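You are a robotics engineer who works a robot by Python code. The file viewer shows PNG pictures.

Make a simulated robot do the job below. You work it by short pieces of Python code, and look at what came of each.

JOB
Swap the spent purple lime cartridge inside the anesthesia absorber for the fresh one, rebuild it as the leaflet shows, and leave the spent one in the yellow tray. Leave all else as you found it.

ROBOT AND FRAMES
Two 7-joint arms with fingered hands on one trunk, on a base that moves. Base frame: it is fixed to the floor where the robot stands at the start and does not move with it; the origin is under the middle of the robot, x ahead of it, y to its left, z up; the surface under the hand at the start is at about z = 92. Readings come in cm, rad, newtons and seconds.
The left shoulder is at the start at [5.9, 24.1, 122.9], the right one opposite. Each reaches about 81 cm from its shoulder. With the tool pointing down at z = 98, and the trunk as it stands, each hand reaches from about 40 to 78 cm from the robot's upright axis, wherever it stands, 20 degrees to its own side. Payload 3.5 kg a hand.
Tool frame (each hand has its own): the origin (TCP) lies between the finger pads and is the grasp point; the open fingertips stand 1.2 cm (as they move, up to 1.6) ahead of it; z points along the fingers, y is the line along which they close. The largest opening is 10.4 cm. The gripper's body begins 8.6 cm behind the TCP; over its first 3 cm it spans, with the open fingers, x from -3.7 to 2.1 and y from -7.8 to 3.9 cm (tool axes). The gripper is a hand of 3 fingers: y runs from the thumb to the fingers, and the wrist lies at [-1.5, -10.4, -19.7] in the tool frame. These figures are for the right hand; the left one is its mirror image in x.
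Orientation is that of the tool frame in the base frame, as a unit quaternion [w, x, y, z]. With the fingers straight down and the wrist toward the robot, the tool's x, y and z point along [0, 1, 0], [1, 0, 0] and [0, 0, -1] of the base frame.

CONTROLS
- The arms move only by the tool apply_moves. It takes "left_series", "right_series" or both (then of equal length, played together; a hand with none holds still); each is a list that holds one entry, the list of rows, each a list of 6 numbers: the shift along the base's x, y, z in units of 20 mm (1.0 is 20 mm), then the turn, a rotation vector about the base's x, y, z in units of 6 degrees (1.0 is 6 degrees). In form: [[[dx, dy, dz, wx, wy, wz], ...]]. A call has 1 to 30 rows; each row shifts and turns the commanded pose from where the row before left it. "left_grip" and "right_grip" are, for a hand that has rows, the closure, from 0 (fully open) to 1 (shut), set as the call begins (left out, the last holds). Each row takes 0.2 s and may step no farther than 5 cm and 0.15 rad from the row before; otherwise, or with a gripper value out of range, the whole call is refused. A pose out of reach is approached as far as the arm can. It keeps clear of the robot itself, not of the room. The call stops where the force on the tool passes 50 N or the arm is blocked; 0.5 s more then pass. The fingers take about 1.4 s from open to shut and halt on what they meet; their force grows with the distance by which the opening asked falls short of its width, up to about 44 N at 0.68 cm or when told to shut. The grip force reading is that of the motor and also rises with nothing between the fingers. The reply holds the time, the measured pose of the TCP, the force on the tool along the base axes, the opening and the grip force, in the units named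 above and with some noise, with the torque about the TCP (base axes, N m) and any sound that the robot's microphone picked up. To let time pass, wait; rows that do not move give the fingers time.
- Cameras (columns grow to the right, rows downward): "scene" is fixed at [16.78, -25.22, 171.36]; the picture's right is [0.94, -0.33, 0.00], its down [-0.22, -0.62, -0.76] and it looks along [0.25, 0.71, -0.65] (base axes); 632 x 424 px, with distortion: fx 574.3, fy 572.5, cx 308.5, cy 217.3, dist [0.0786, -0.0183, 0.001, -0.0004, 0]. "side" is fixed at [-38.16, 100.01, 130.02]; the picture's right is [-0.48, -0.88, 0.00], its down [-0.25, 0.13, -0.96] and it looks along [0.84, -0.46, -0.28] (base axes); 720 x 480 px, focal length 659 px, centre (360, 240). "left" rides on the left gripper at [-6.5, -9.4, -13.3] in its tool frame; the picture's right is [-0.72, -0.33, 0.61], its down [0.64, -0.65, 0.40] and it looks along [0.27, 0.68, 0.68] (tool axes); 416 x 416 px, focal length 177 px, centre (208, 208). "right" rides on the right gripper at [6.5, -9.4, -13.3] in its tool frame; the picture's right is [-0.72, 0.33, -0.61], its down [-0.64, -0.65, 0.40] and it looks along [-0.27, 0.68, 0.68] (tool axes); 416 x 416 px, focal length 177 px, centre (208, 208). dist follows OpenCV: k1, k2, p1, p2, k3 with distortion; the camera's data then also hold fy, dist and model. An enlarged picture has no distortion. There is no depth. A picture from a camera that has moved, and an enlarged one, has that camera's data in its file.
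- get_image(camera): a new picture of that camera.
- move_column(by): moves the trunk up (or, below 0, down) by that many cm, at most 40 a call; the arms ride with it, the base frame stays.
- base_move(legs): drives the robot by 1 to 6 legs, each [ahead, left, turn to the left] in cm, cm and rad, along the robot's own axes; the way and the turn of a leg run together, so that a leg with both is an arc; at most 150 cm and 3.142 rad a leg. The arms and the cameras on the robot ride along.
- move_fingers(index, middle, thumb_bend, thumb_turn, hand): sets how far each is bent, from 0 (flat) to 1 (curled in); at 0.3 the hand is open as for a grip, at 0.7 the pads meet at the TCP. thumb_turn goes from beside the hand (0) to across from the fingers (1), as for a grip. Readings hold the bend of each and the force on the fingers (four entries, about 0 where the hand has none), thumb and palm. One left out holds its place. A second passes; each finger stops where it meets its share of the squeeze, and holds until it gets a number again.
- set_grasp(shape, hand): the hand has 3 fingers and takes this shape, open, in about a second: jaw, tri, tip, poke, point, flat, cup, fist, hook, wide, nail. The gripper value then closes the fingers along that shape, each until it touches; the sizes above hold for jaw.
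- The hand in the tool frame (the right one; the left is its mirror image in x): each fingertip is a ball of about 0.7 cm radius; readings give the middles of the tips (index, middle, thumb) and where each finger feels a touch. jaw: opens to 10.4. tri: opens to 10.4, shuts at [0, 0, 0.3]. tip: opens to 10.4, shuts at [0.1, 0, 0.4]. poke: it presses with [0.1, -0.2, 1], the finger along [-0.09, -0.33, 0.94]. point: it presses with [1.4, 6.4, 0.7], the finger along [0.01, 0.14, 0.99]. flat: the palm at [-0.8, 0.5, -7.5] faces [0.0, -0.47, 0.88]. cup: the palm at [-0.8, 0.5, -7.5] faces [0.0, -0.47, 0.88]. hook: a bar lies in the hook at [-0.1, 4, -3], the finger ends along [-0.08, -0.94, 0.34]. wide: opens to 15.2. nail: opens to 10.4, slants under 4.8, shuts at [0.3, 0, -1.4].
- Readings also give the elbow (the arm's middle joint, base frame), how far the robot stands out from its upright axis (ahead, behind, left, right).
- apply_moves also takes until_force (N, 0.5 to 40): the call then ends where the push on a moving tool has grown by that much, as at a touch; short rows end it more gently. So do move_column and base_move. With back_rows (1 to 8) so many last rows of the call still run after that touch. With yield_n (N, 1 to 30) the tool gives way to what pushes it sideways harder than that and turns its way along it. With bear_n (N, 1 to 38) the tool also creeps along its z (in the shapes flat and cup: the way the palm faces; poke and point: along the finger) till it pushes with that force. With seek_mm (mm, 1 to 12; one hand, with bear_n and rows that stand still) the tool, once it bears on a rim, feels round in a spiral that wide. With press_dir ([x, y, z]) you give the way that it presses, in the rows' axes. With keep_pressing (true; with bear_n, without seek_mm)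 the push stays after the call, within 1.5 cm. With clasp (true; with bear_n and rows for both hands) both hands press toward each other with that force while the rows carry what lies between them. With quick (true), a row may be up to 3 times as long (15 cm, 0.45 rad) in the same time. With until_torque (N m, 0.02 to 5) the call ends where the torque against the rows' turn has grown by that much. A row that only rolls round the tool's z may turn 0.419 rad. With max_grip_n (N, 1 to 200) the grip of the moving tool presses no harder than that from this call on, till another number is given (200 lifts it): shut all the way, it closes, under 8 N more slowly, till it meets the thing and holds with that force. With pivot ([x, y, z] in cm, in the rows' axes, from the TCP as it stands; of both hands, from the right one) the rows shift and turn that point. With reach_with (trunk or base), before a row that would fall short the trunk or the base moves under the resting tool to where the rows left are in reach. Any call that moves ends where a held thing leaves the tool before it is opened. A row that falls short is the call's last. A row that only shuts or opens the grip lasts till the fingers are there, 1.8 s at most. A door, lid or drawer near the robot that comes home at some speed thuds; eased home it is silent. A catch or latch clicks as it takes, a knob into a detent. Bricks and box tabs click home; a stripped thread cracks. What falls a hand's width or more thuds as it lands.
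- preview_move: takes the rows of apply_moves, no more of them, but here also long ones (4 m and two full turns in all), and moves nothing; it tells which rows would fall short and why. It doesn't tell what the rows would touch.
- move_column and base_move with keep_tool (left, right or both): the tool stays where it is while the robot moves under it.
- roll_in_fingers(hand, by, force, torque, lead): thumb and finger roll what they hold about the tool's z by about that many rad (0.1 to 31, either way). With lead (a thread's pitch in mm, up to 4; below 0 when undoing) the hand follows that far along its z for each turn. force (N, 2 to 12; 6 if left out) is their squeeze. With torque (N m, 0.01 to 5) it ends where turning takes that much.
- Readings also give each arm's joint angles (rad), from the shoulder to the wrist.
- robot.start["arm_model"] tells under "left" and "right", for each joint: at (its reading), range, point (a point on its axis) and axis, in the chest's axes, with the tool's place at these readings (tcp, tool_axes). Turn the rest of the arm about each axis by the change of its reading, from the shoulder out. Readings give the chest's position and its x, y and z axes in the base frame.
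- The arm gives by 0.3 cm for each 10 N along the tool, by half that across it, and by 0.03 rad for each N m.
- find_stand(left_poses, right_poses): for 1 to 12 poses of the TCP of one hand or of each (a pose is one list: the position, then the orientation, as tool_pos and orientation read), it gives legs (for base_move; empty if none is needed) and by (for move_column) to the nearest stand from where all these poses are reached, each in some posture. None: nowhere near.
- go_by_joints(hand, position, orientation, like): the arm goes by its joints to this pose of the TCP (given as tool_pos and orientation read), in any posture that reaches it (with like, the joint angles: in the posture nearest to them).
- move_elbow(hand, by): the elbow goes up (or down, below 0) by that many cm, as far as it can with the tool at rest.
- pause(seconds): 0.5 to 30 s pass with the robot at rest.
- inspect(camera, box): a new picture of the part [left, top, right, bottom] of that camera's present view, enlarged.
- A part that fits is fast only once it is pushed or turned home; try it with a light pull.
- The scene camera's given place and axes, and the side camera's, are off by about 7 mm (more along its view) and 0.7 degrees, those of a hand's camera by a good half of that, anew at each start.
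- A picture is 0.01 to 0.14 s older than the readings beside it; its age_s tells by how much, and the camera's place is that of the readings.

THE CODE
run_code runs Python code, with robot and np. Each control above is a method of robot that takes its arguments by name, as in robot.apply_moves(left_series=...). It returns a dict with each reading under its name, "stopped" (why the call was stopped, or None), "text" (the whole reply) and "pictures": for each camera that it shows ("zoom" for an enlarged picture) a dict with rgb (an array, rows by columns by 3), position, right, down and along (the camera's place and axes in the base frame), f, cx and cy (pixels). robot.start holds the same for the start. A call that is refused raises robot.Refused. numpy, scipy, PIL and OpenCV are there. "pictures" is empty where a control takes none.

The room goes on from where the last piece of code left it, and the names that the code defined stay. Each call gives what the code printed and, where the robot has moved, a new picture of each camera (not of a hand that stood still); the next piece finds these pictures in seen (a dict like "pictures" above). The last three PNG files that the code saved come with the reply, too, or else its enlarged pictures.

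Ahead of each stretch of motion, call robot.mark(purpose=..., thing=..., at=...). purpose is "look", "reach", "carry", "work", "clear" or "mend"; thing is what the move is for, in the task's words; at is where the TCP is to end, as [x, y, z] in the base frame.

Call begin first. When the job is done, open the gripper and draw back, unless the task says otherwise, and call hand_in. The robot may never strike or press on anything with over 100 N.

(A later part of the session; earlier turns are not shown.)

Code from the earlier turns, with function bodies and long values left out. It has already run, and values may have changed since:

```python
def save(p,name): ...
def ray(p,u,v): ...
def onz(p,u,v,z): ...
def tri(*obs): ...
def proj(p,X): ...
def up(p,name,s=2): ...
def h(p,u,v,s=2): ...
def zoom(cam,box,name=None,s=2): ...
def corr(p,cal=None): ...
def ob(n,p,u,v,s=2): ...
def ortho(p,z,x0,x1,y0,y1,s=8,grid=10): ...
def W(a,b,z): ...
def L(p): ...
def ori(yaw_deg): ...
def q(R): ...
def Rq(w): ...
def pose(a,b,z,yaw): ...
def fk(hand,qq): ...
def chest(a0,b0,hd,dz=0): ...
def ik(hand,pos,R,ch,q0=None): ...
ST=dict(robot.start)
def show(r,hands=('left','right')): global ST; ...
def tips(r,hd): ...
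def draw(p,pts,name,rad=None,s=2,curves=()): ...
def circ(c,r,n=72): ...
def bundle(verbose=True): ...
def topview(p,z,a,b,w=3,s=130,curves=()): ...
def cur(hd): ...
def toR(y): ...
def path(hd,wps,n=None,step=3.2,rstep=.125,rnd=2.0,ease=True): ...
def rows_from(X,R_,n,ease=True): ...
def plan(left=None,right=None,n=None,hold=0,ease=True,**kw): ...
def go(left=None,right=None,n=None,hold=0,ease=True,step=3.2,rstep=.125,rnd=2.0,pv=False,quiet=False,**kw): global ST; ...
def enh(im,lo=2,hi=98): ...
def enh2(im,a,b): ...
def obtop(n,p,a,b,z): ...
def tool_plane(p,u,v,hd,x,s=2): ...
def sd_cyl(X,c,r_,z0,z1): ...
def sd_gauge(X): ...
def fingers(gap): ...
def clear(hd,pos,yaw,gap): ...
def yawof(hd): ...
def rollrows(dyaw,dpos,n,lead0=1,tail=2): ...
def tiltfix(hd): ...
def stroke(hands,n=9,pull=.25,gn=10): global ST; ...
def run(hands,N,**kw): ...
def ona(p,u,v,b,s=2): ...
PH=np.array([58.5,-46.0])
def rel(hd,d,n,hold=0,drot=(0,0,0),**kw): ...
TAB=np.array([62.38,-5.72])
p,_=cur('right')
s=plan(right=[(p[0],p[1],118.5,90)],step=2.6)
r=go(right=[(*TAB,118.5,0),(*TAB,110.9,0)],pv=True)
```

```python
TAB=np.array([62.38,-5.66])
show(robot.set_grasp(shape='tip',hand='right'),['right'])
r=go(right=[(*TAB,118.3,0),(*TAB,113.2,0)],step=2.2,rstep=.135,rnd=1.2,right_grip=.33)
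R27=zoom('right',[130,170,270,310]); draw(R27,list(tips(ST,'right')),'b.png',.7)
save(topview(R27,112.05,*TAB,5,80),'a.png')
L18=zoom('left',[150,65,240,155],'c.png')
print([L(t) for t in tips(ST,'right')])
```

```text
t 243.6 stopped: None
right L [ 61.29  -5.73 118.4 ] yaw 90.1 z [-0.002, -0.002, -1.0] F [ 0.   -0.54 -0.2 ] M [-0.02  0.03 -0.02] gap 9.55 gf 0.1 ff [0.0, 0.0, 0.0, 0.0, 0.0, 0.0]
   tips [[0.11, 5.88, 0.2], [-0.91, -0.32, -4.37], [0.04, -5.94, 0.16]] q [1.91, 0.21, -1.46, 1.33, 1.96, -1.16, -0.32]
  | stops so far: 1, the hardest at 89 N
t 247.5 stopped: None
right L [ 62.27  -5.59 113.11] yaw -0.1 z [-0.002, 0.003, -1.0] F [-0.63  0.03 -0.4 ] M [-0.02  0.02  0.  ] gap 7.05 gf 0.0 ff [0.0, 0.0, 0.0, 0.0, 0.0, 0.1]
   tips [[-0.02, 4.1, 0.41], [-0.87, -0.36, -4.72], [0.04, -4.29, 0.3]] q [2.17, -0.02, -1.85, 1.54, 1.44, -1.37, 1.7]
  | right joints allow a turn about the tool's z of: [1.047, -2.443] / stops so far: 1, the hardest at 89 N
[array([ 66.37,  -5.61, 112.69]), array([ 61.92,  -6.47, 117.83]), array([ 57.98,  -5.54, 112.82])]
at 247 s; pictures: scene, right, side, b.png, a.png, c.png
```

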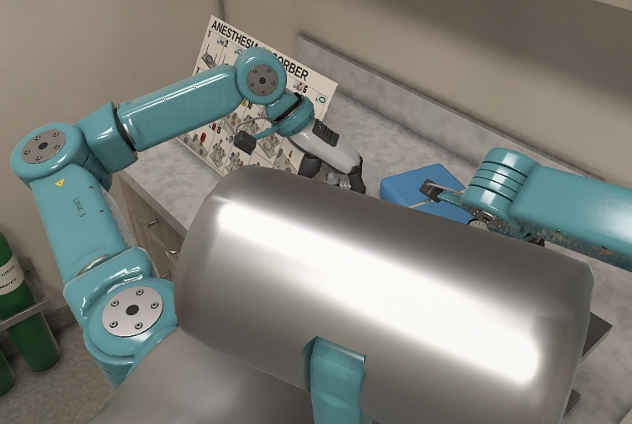

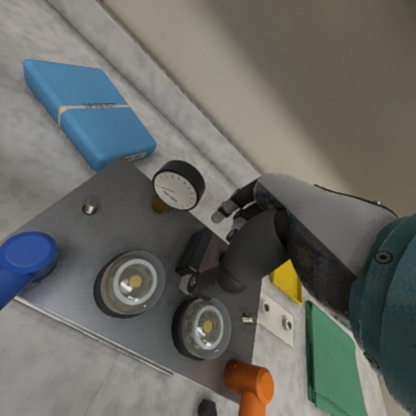

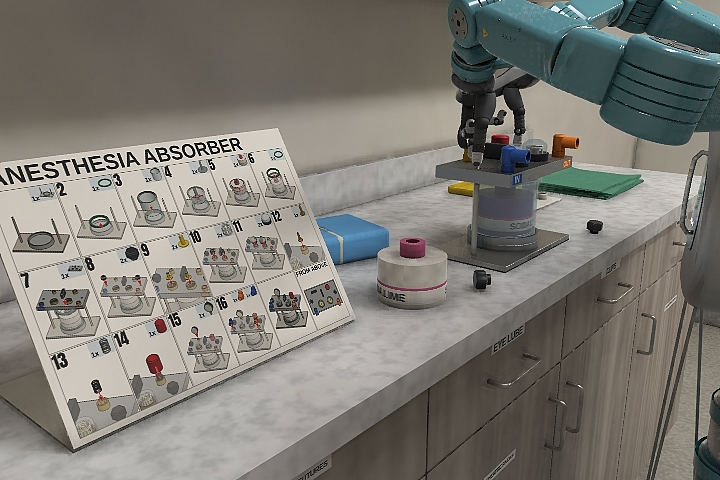

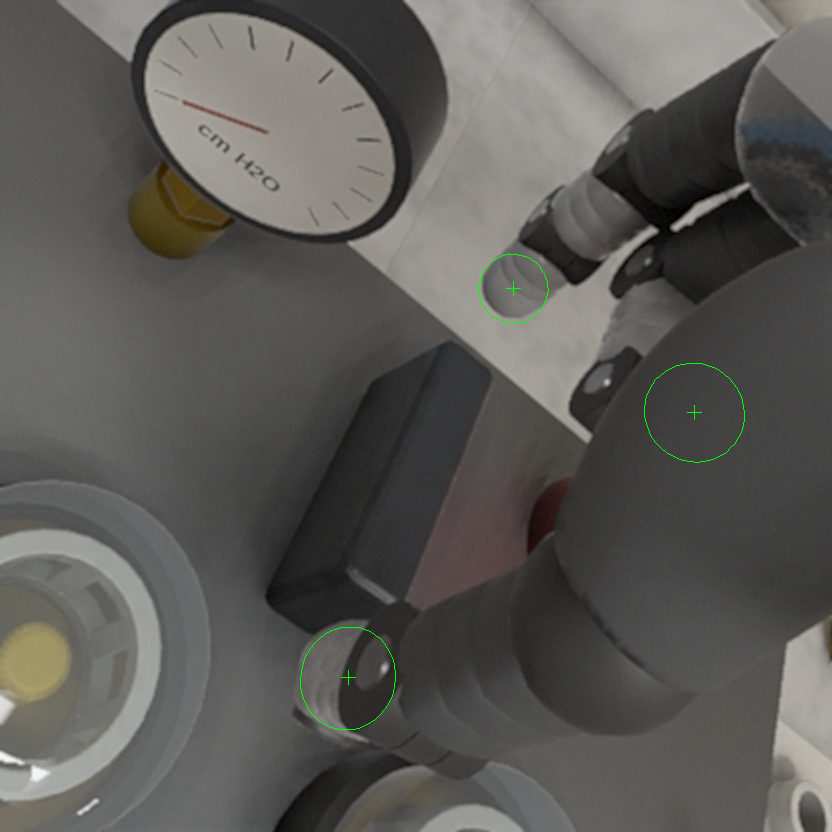

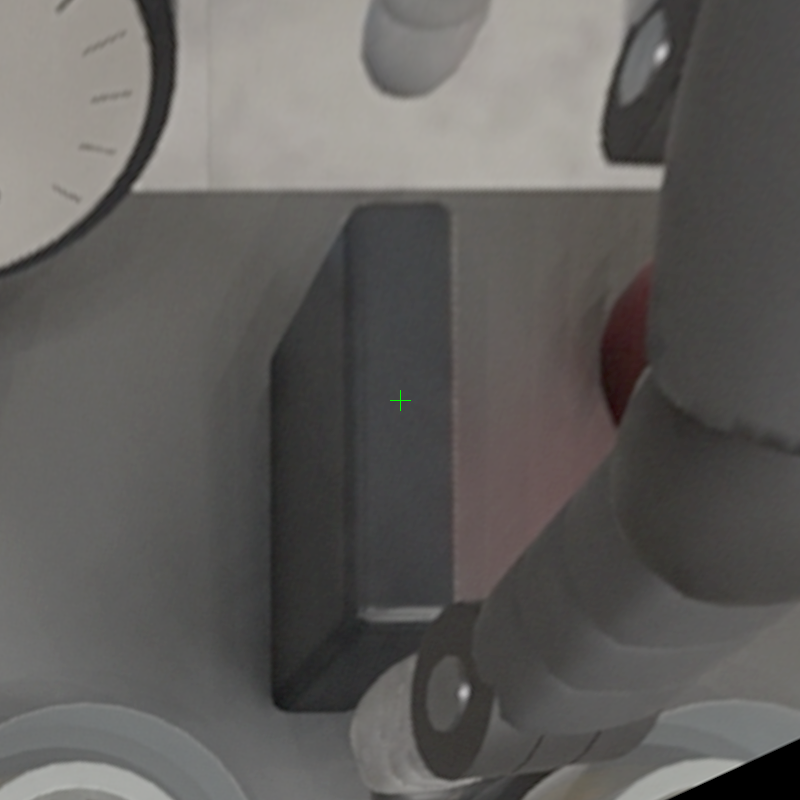

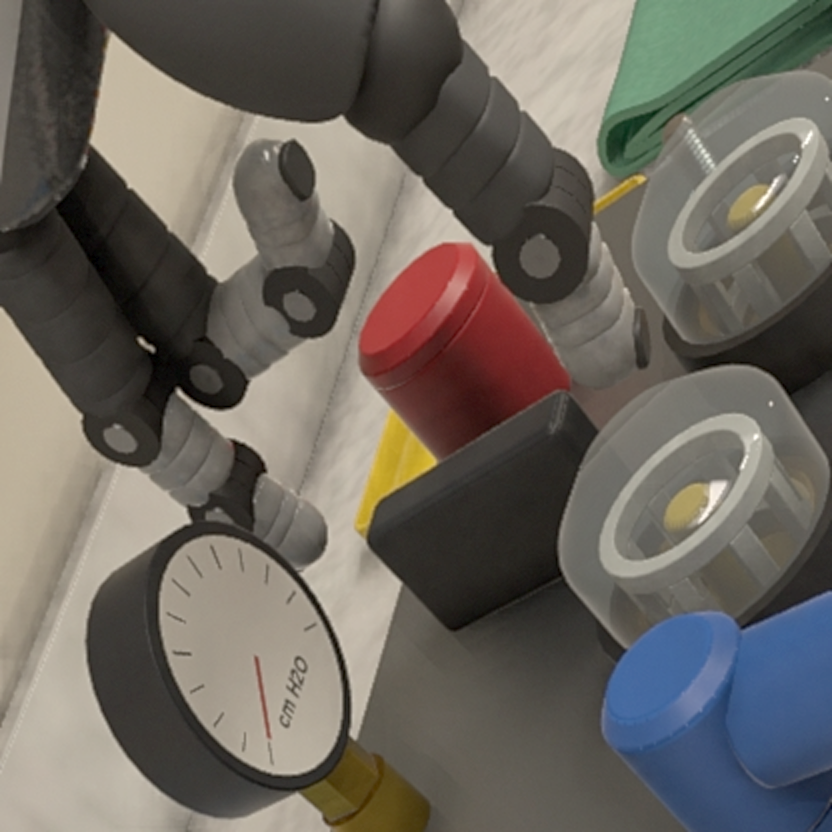

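```python
TAB=np.array([62.3,-5.68])
r=go(right=[(*TAB,110.9,0)],n=3,until_force=5)
r=rel('right',(0,0,0),1,hold=3,right_grip=1,max_grip_n=20); print(r['right_touch'])
GR1=(L(r['right_tool_pos']),Rq(r['right_orientation']))
R28=zoom('right',[130,170,270,310]); D22=zoom('side',[440,115,560,195]); L19=zoom('left',[150,65,240,155],'b.png')
pr0=robot.get_image(camera='right')['pictures']['right'];pr0['cam']='right'
robot.mark(purpose='carry',thing='absorber head to the counter',at=list(map(float,W(PH[0]+2.35,PH[1],96))))
r=rel('right',(0,0,.9),4,hold=2,until_force=22); print(r['right_touch'])
D23=zoom('side',[440,115,560,195],'a.png'); L20=zoom('left',[150,65,240,155],'c.png')
```

```text
t 248.8 stopped: None
right L [ 62.32  -5.61 110.93] yaw -0.0 z [-0.003, 0.001, -1.0] F [-0.3  -0.21  0.2 ] M [0.01 0.03 0.01] gap 7.05 gf 0.1 ff [0.1, 0.0, 0.0, 0.0, 0.1, 0.1]
   tips [[-0.02, 4.1, 0.41], [-0.87, -0.36, -4.72], [0.04, -4.29, 0.3]] q [2.13, -0.03, -1.87, 1.56, 1.39, -1.35, 1.74]
  | right joints allow a turn about the tool's z of: [1.047, -2.443] / stops so far: 1, the hardest at 89 N
t 250.9 stopped: None
right L [ 62.56  -5.73 111.48] yaw -0.1 z [0.007, 0.004, -1.0] F [ 3.68 -1.02  8.6 ] M [-0.03  0.06 -0.02] gap 4.1 gf 19.9 ff [15.2, 0.0, 0.0, 0.0, 14.4, 0.0]
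   tips [[0.12, 2.54, 0.42], [-0.99, -0.18, -4.83], [0.01, -3.25, 0.28]] q [2.14, -0.02, -1.87, 1.56, 1.39, -1.35, 1.73]
  | right joints allow a turn about the tool's z of: [1.047, -2.443] / stops so far: 1, the hardest at 89 N
   mean [ 0.89 -0.26  3.56]
[[0.15, 2.42, 0.43], None, [0.04, -3.01, 0.29]]
t 252.2 stopped: None
right L [ 62.47  -5.49 112.17] yaw 0.1 z [0.003, 0.002, -1.0] F [2.26 1.37 8.  ] M [0.02 0.03 0.  ] gap 3.81 gf 20.1 ff [20.8, 0.1, 0.0, 0.0, 18.5, 0.0]
   tips [[0.04, 2.49, 0.42], [-0.79, -0.23, -5.9], [0.1, -3.11, 0.28]] q [2.15, -0.02, -1.85, 1.55, 1.4, -1.36, 1.72]
  | right joints allow a turn about the tool's z of: [1.047, -2.443] / stops so far: 1, the hardest at 89 N
   mean [2.66 2.21 9.67]
[[-0.03, 2.42, 0.36], None, [-0.03, -3.02, 0.3]]
at 252 s; pictures: scene, right, side, b.png, a.png, c.png
```

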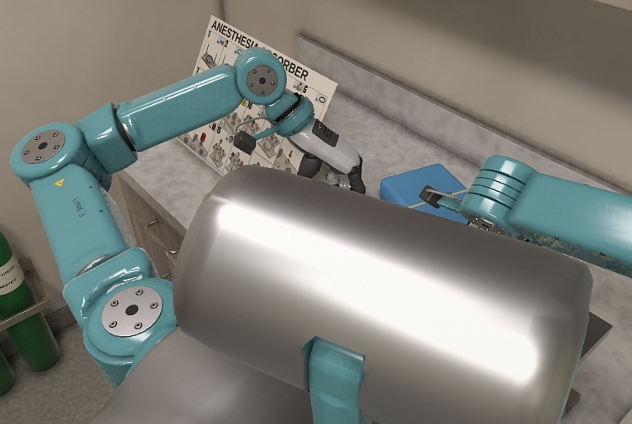

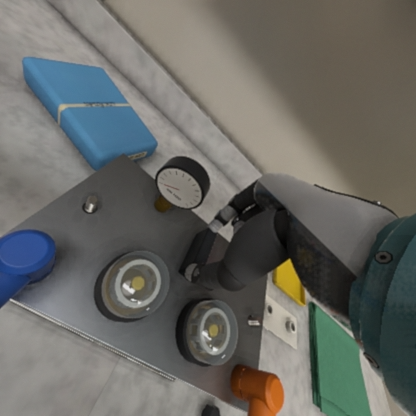

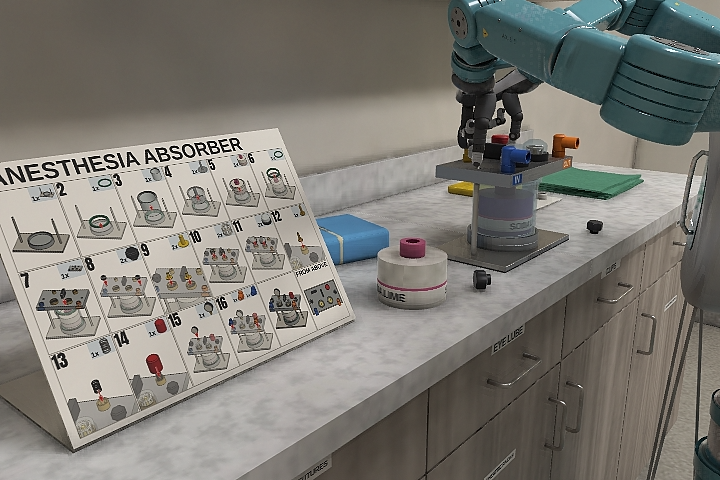

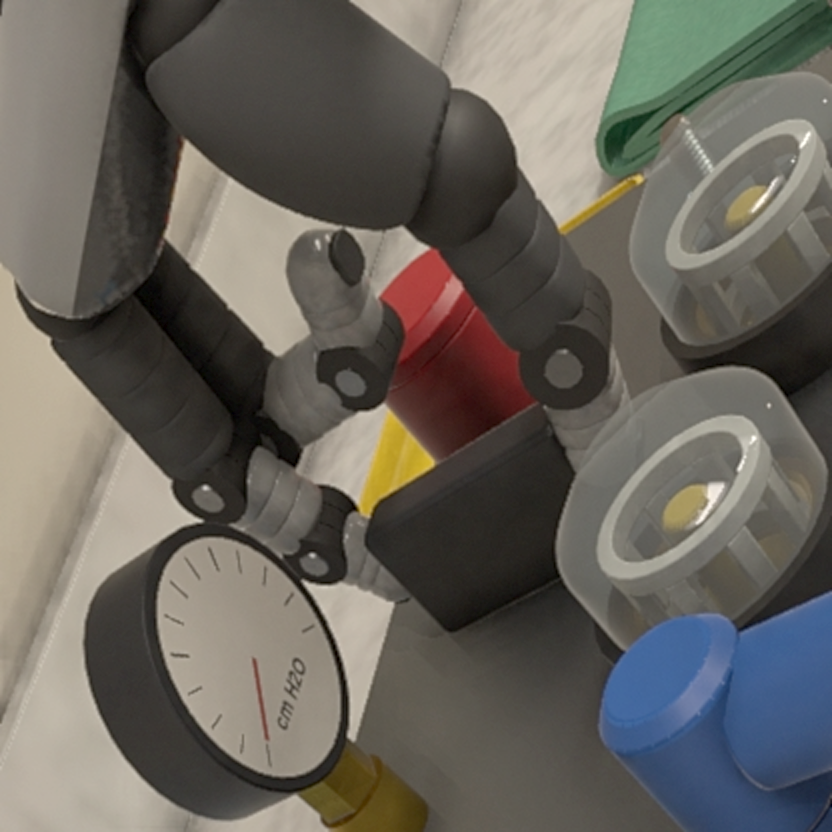

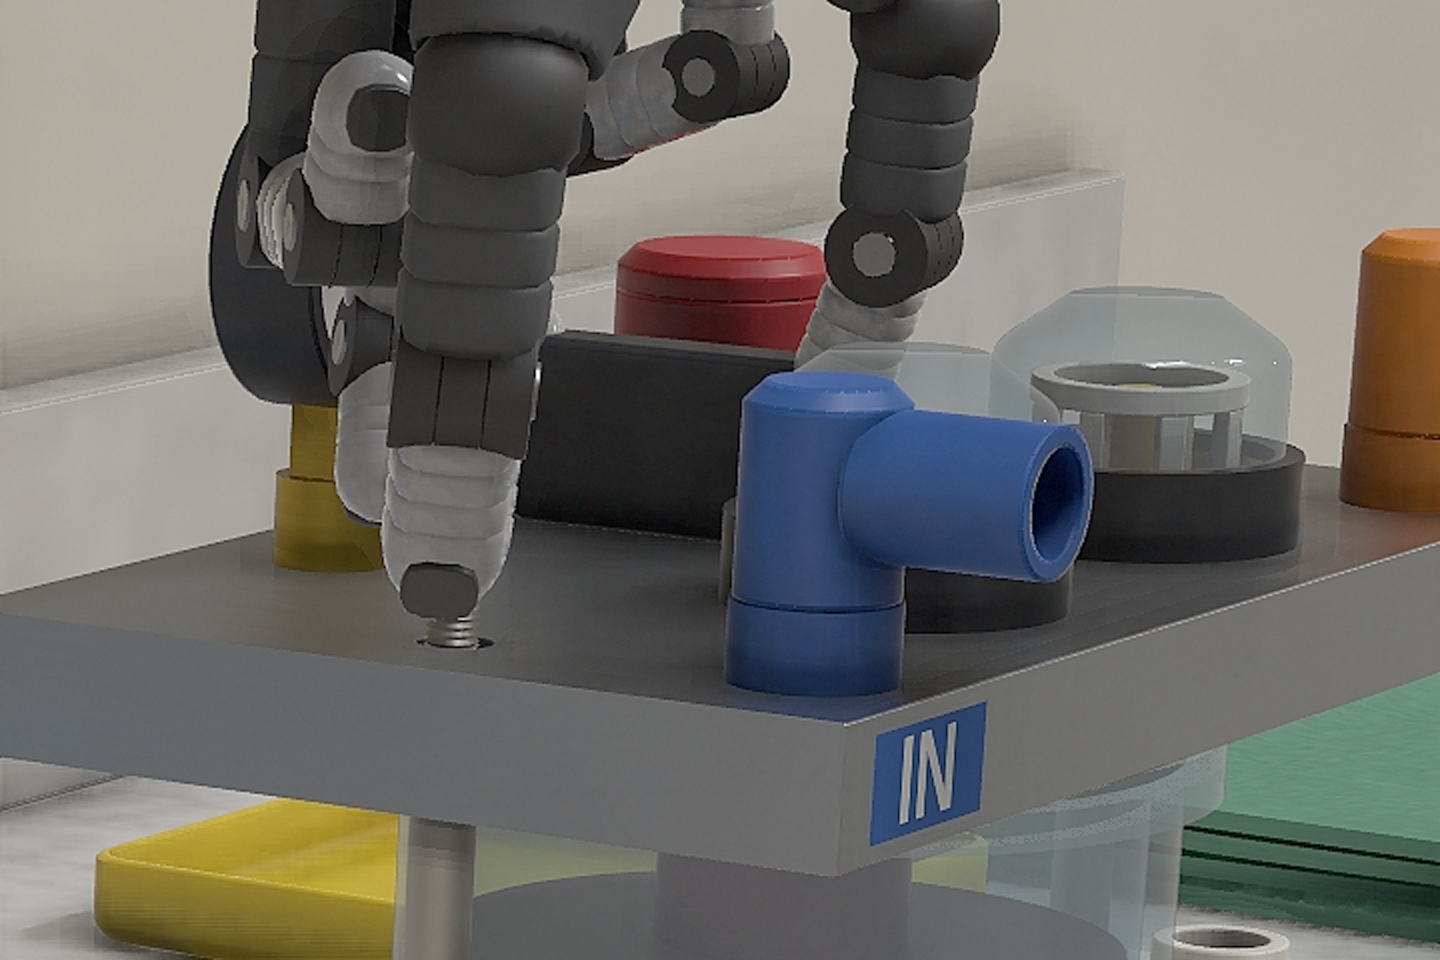

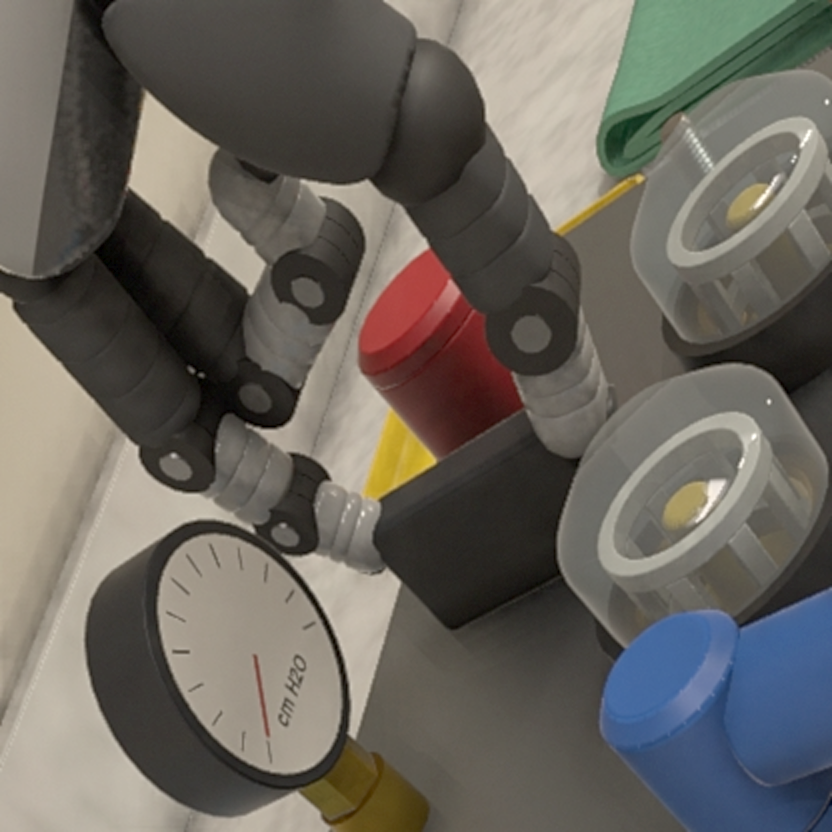

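```python
R29=zoom('right',[165,200,255,290],'c.png')
up(R28,'a.png'); up(D22,'b.png')
print(ST['text'])
```

```text
clock: 252.2
left_tool_pos: [42.03, 36.9, 114.02]
left_orientation: [0.0, 0.869, 0.495, 0.003]
left_force: [-0.1, -0.1, -0.2]
left_mean force: [0.05, 0.07, -0.08]
left_moment: [0.01, -0.03, -0.01]
left_finger_gap: 4.7
left_grip_force: 0.1
left_shape: tip
left_bend: [0.52, 0.93, 0.52, 1.0]
left_finger forces: [0.0, 0.1, 0.1, 0.1, 0.0, 0.1]
left_fingertips: [[0.03, 2.99, 0.44], [0.91, -0.35, -4.74], [0.11, -3.13, 0.29]]
left_joint angles: [1.782, 1.382, -1.382, 1.908, 1.99, -1.267, -0.492]
left_elbow: [7.01, 42.05, 126.02]
right_tool_pos: [60.15, 17.73, 112.17]
right_orientation: [0.0, 0.563, 0.827, 0.002]
right_force: [1.6, 2.1, 8.0]
right_mean force: [1.67, 3.03, 9.67]
right_moment: [0.01, 0.04, 0.0]
right_finger_gap: 3.81
right_grip_force: 20.1
right_shape: tip
right_bend: [0.56, 1.0, 0.55, 1.0]
right_finger forces: [20.8, 0.1, 0.0, 0.0, 18.5, 0.0]
right_fingertips: [[0.04, 2.49, 0.42], [-0.79, -0.23, -5.9], [0.1, -3.11, 0.28]]
right_touch: [[-0.03, 2.42, 0.36], -, [-0.03, -3.02, 0.3]]
right_joint angles: [2.147, -0.023, -1.854, 1.552, 1.405, -1.36, 1.717]
right_elbow: [58.59, -14.15, 137.37]
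right joints allow a turn about the tool's z of: [1.047, -2.443]
trunk travel left (down, up): [-34.1, 41.3]
robot x, y, heading: [19.67, -11.3, 0.494]
stands out: [54.3, 24.0, 59.6, 29.8]
chest position: [22.98, -9.68, 124.59]
chest axes: [[0.876, 0.4723, -0.098], [-0.4746, 0.8802, -0.0001], [0.0862, 0.0466, 0.9952]]
stops so far: 1, the hardest at 89 N
at 252 s; pictures: c.png, a.png, b.png
```

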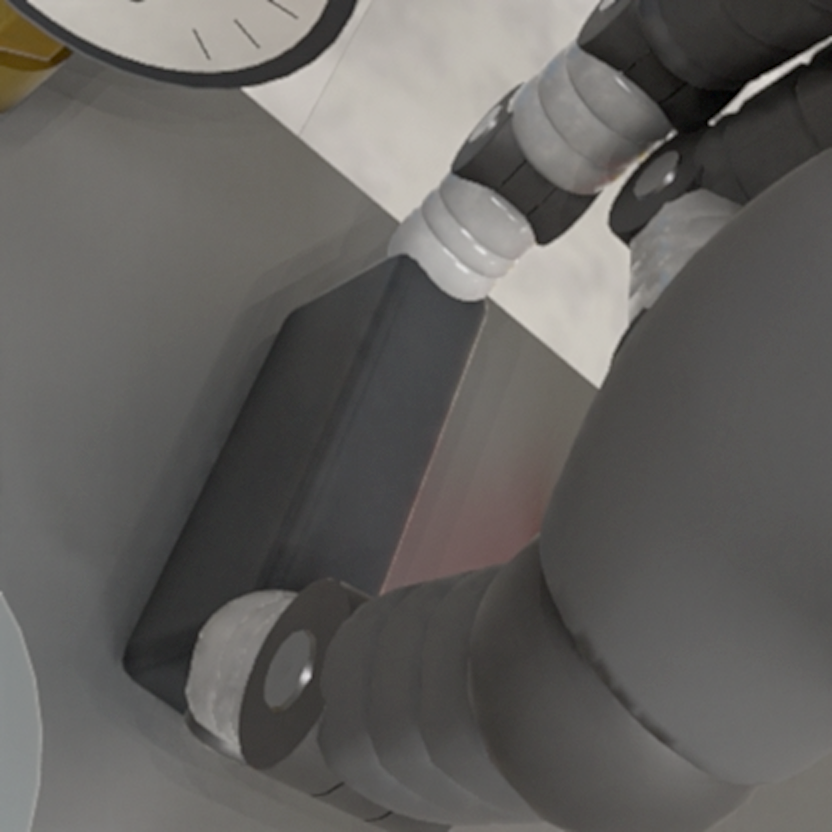

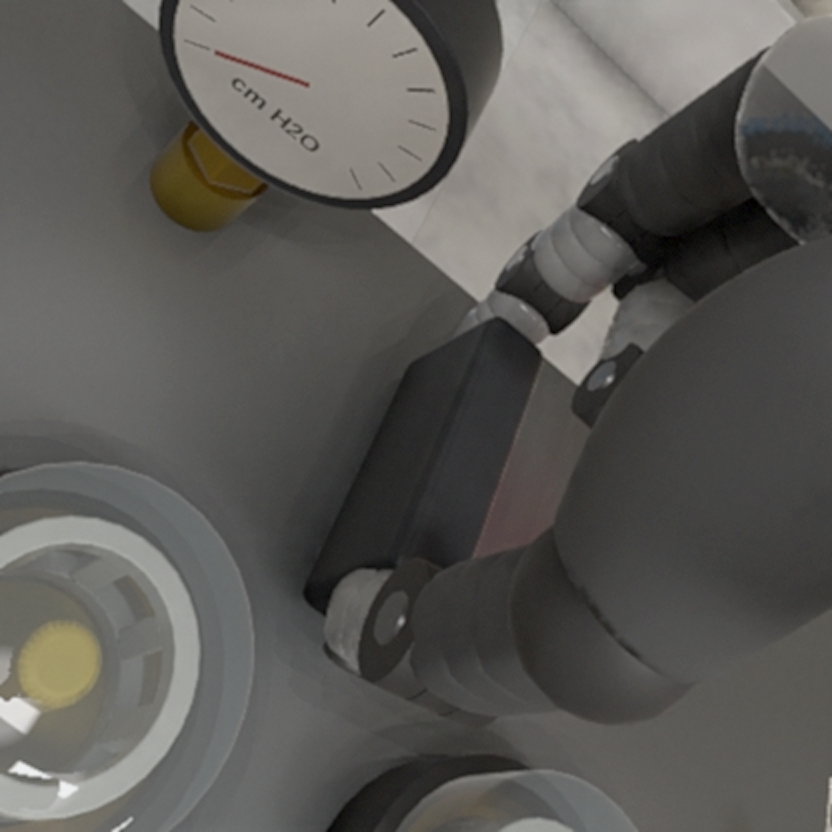

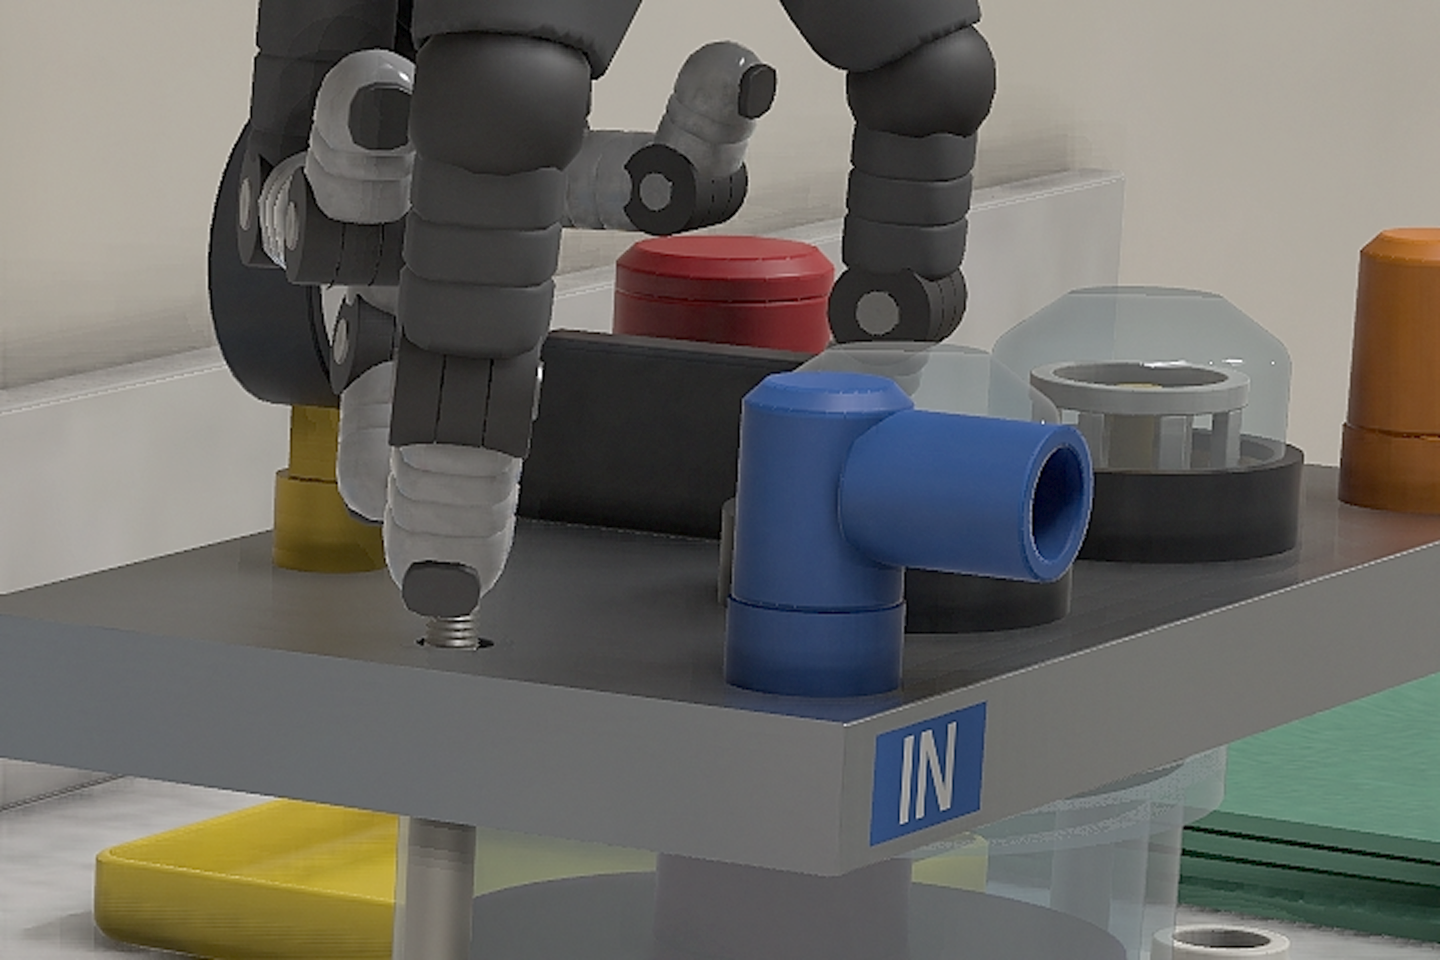

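```python
robot.mark(purpose='mend',thing='grip on the absorber head tab',at=list(map(float,W(*TAB,110.5))))
r=rel('right',(0,0,0),1,right_grip=.36)
r=go(right=[(62.35,-5.7,110.5,0)],n=3,until_force=5)
def tinfo(r,hd='right'):
    t=r.get(hd+'_touch'); f=r[hd+'_fingertips']
    print('   touch-centre',[None if t is None or t[i] is None else np.round(np.array(t[i])-f[i],2).tolist() for i in range(3)])
r=rel('right',(0,0,0),1,hold=3,right_grip=1,max_grip_n=8); tinfo(r)
```

```text
t 254.4 stopped: None
right L [ 62.47  -5.43 112.28] yaw 0.2 z [0.002, 0.004, -1.0] F [-0.32  0.56  0.9 ] M [-0.01 -0.03  0.01] gap 6.8 gf 0.0 ff [0.0, 0.0, 0.0, 0.1, 0.1, 0.0]
   tips [[-0.12, 4.05, 0.41], [-0.79, -0.37, -4.86], [-0.06, -4.19, 0.3]] q [2.15, -0.02, -1.85, 1.55, 1.41, -1.36, 1.72]
  | right joints allow a turn about the tool's z of: [1.047, -2.443] / stops so far: 1, the hardest at 89 N
   mean [0.16 0.05 0.33]
t 255.9 stopped: stopped in row 3 (right hand): the force on the tool changed by as much as was asked; the commanded pose now lies on the row's line, as far along as the tool got
right L [ 62.38  -5.87 110.37] yaw 0.1 z [-0.001, -0.003, -1.0] F [-0.46 -0.36  1.5 ] M [-0.01 -0.04  0.02] gap 6.82 gf 0.0 ff [0.1, 0.0, 0.0, 0.0, 0.0, 0.0]
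   tips [[-0.06, 4.07, 0.43], [-0.79, -0.37, -4.86], [-0.06, -4.19, 0.3]] q [2.12, -0.02, -1.87, 1.58, 1.37, -1.35, 1.75]
  | right joints allow a turn about the tool's z of: [1.047, -2.443] / stops so far: 1, the hardest at 89 N / stopped in row 3 (right hand): the force on the tool changed by as much as was asked; the commanded pose now lies on the row's line, as far along as the tool got
t 257.9 stopped: None
right L [ 62.25  -5.76 110.63] yaw 0.2 z [-0.002, -0.001, -1.0] F [-1.73  0.79  5.  ] M [0.01 0.02 0.  ] gap 4.59 gf 0.0 ff [0.3, 0.1, 0.1, 0.1, 0.4, 0.1]
   tips [[0.02, 3.19, 0.49], [-0.82, -0.25, -4.76], [-0.01, -3.17, 0.43]] q [2.12, -0.02, -1.87, 1.57, 1.38, -1.35, 1.74]
  | right joints allow a turn about the tool's z of: [1.047, -2.443] / stops so far: 1, the hardest at 89 N
   mean [0.11 0.38 3.34]
   touch-centre [None, None, [0.01, 0.49, -0.03]]
at 258 s; pictures: scene, right, side
```

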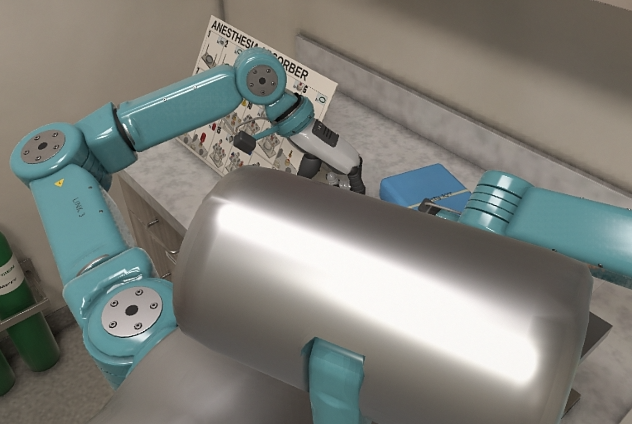

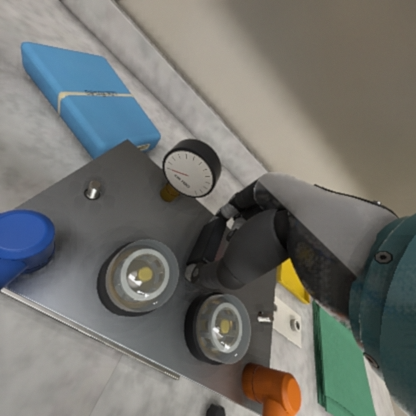

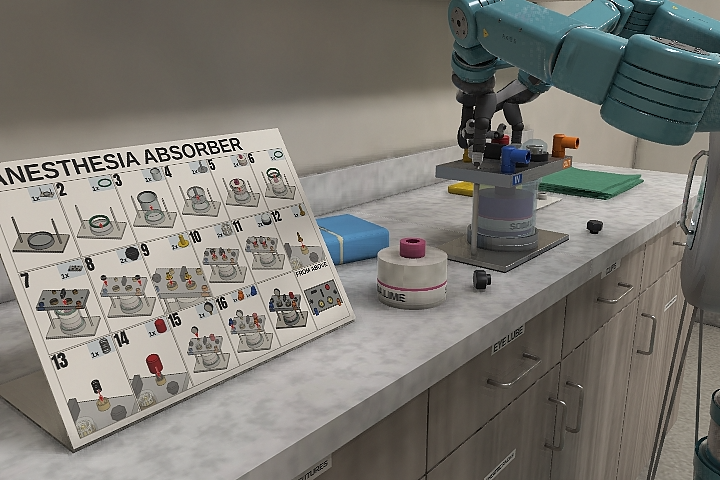

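```python
r=rel('right',(0,0,.4),1,hold=5,right_grip=1,max_grip_n=9); tinfo(r)
```

```text
t 259.4 stopped: None
right L [ 62.17  -5.74 111.16] yaw 0.2 z [-0.001, 0.002, -1.0] F [-0.25  1.28 15.7 ] M [ 0.14 -0.15  0.05] gap 4.54 gf 9.3 ff [4.4, 0.1, 0.1, 0.0, 5.0, 0.0]
   tips [[0.02, 2.94, 0.31], [-0.84, -0.28, -5.8], [0.04, -3.01, 0.29]] q [2.13, -0.02, -1.86, 1.57, 1.38, -1.36, 1.74]
  | right joints allow a turn about the tool's z of: [1.047, -2.443] / stops so far: 1, the hardest at 89 N
   mean [-0.41  1.36  9.25]
   touch-centre [[-0.1, -0.28, 0.01], None, [-0.05, 0.38, 0.0]]
at 259 s; pictures: scene, right, side
```

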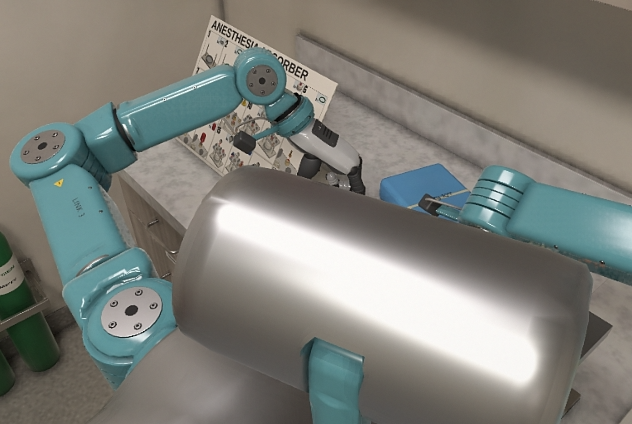

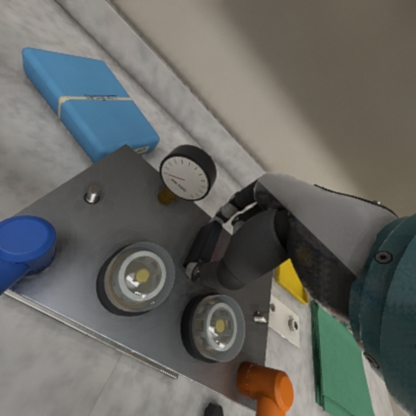

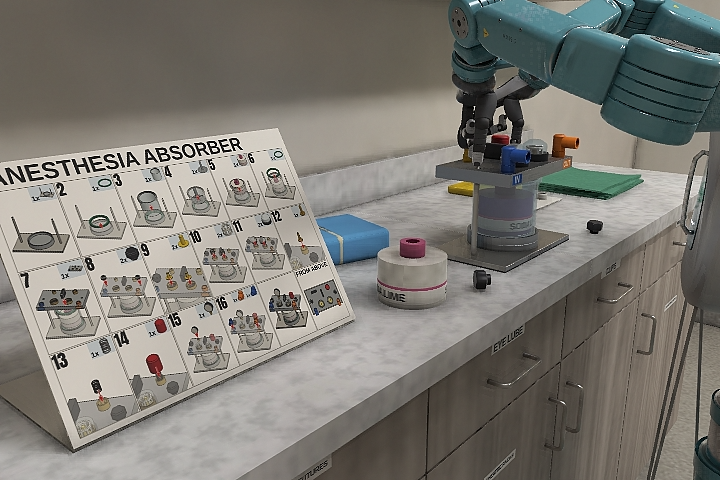

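```python
L21=zoom('left',[165,90,235,160]); draw(L21,list(tips(ST,'right')),'a.png',.5)
R30=zoom('right',[165,205,255,295]); draw(R30,list(tips(ST,'right')),'b.png',.5)
D24=zoom('side',[470,110,560,170]); draw(D24,list(tips(ST,'right')),'c.png',.5)
print(ST['right_bend'],ST['right_touch'])
```

```text
[0.53, 1.0, 0.53, 1.0] [[-0.08, 2.66, 0.32], None, [-0.01, -2.63, 0.29]]
at 259 s; pictures: a.png, b.png, c.png
```

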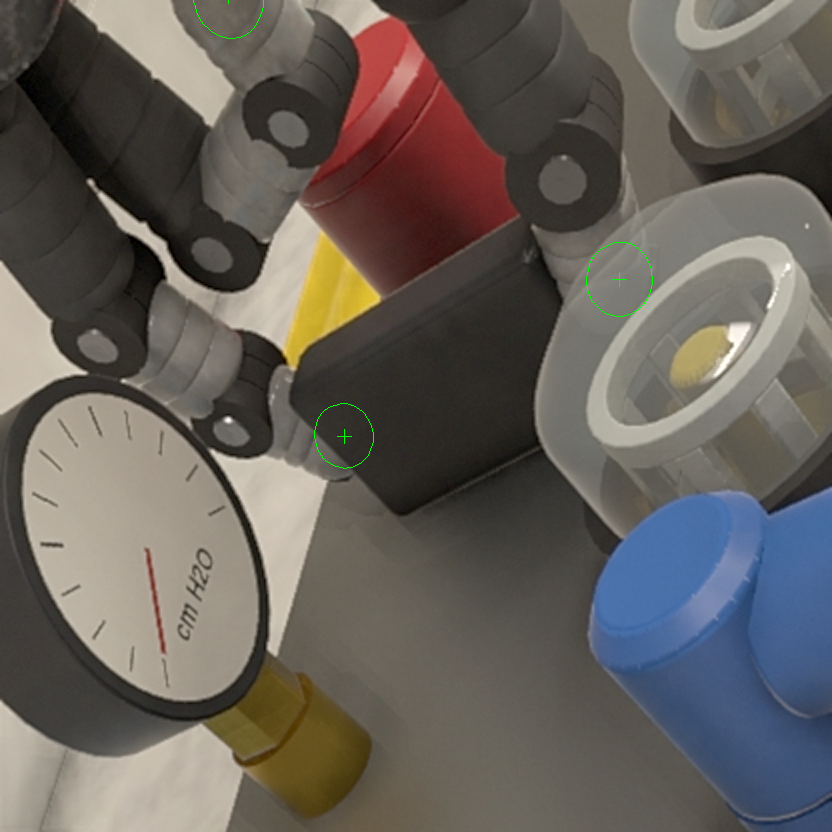

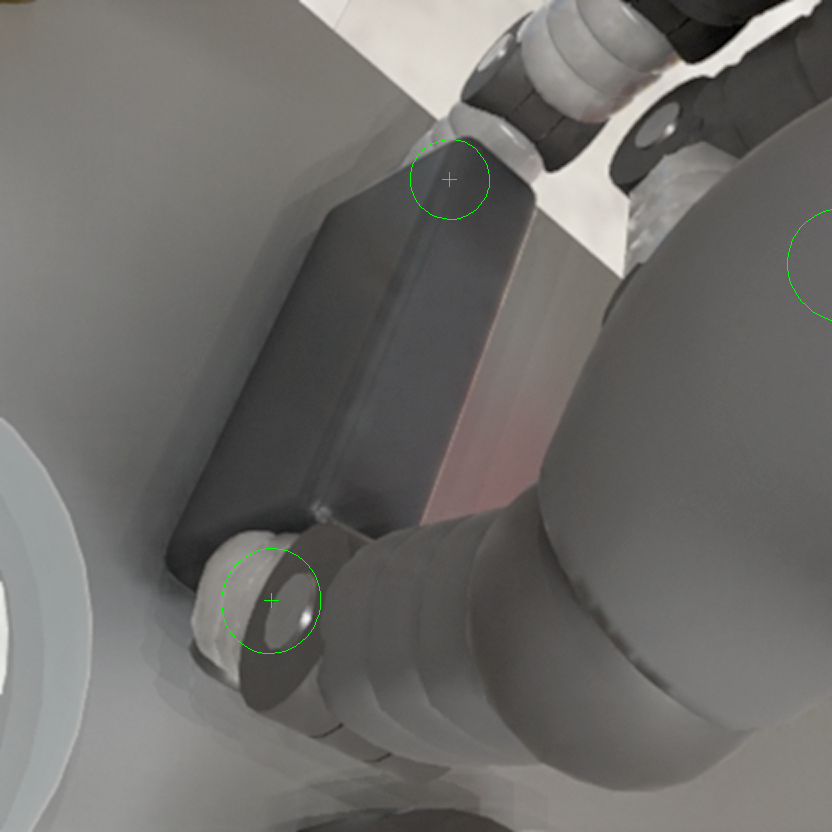

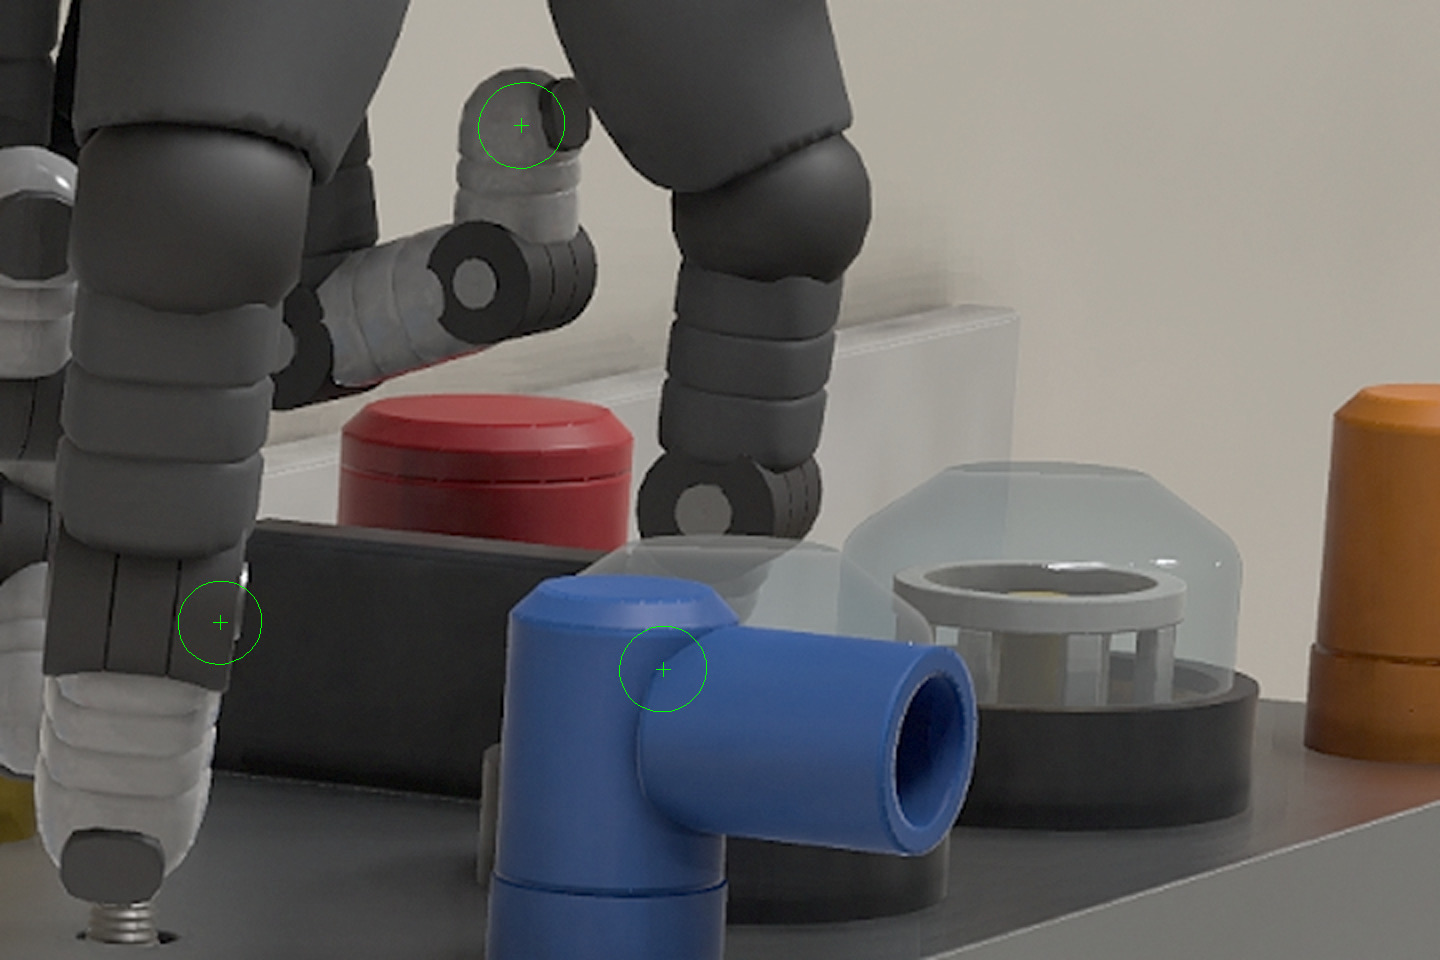

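```python
for i in range(3):
    r=robot.pause(seconds=.5); show(r,['right']); print('   mean',L(r['right_mean force'])); tinfo(r)
```

```text
t 260.0 stopped: None
right L [ 62.17  -5.74 111.16] yaw 0.2 z [-0.001, 0.002, -1.0] F [0.4  1.02 7.5 ] M [-0.1   0.09  0.  ] gap 4.54 gf 9.7 ff [0.1, 0.0, 0.0, 0.0, 0.1, 0.0]
   tips [[-0.01, 2.91, 0.43], [-0.75, -0.22, -5.87], [0.04, -3.01, 0.29]] q [2.13, -0.02, -1.86, 1.57, 1.38, -1.36, 1.74]
  | stops so far: 1, the hardest at 89 N
   mean [-0.49  1.19 10.84]
   touch-centre [None, None, None]
t 260.5 stopped: None
right L [ 62.17  -5.74 111.17] yaw 0.2 z [-0.001, 0.002, -1.0] F [-0.81  2.04 11.5 ] M [0.03 0.01 0.01] gap 4.54 gf 9.3 ff [4.4, 0.0, 0.1, 0.1, 4.9, 0.0]
   tips [[0.0, 2.88, 0.32], [-0.75, -0.22, -5.87], [0.04, -3.01, 0.29]] q [2.13, -0.02, -1.86, 1.57, 1.38, -1.36, 1.74]
  | stops so far: 1, the hardest at 89 N
   mean [-0.61  1.3  10.49]
   touch-centre [[0.04, -0.19, 0.03], None, [-0.05, 0.34, -0.02]]
t 261.0 stopped: None
right L [ 62.17  -5.74 111.17] yaw 0.2 z [-0.001, 0.002, -1.0] F [-1.08  1.07 12.7 ] M [0.06 0.01 0.03] gap 4.54 gf 9.2 ff [0.1, 0.0, 0.0, 0.0, 0.0, 0.0]
   tips [[0.05, 2.89, 0.44], [-0.75, -0.22, -5.87], [0.04, -3.01, 0.29]] q [2.13, -0.02, -1.86, 1.57, 1.38, -1.36, 1.74]
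  | stops so far: 1, the hardest at 89 N
   mean [-0.41  1.19 10.85]
   touch-centre [None, None, None]
at 261 s; pictures: scene, side
```

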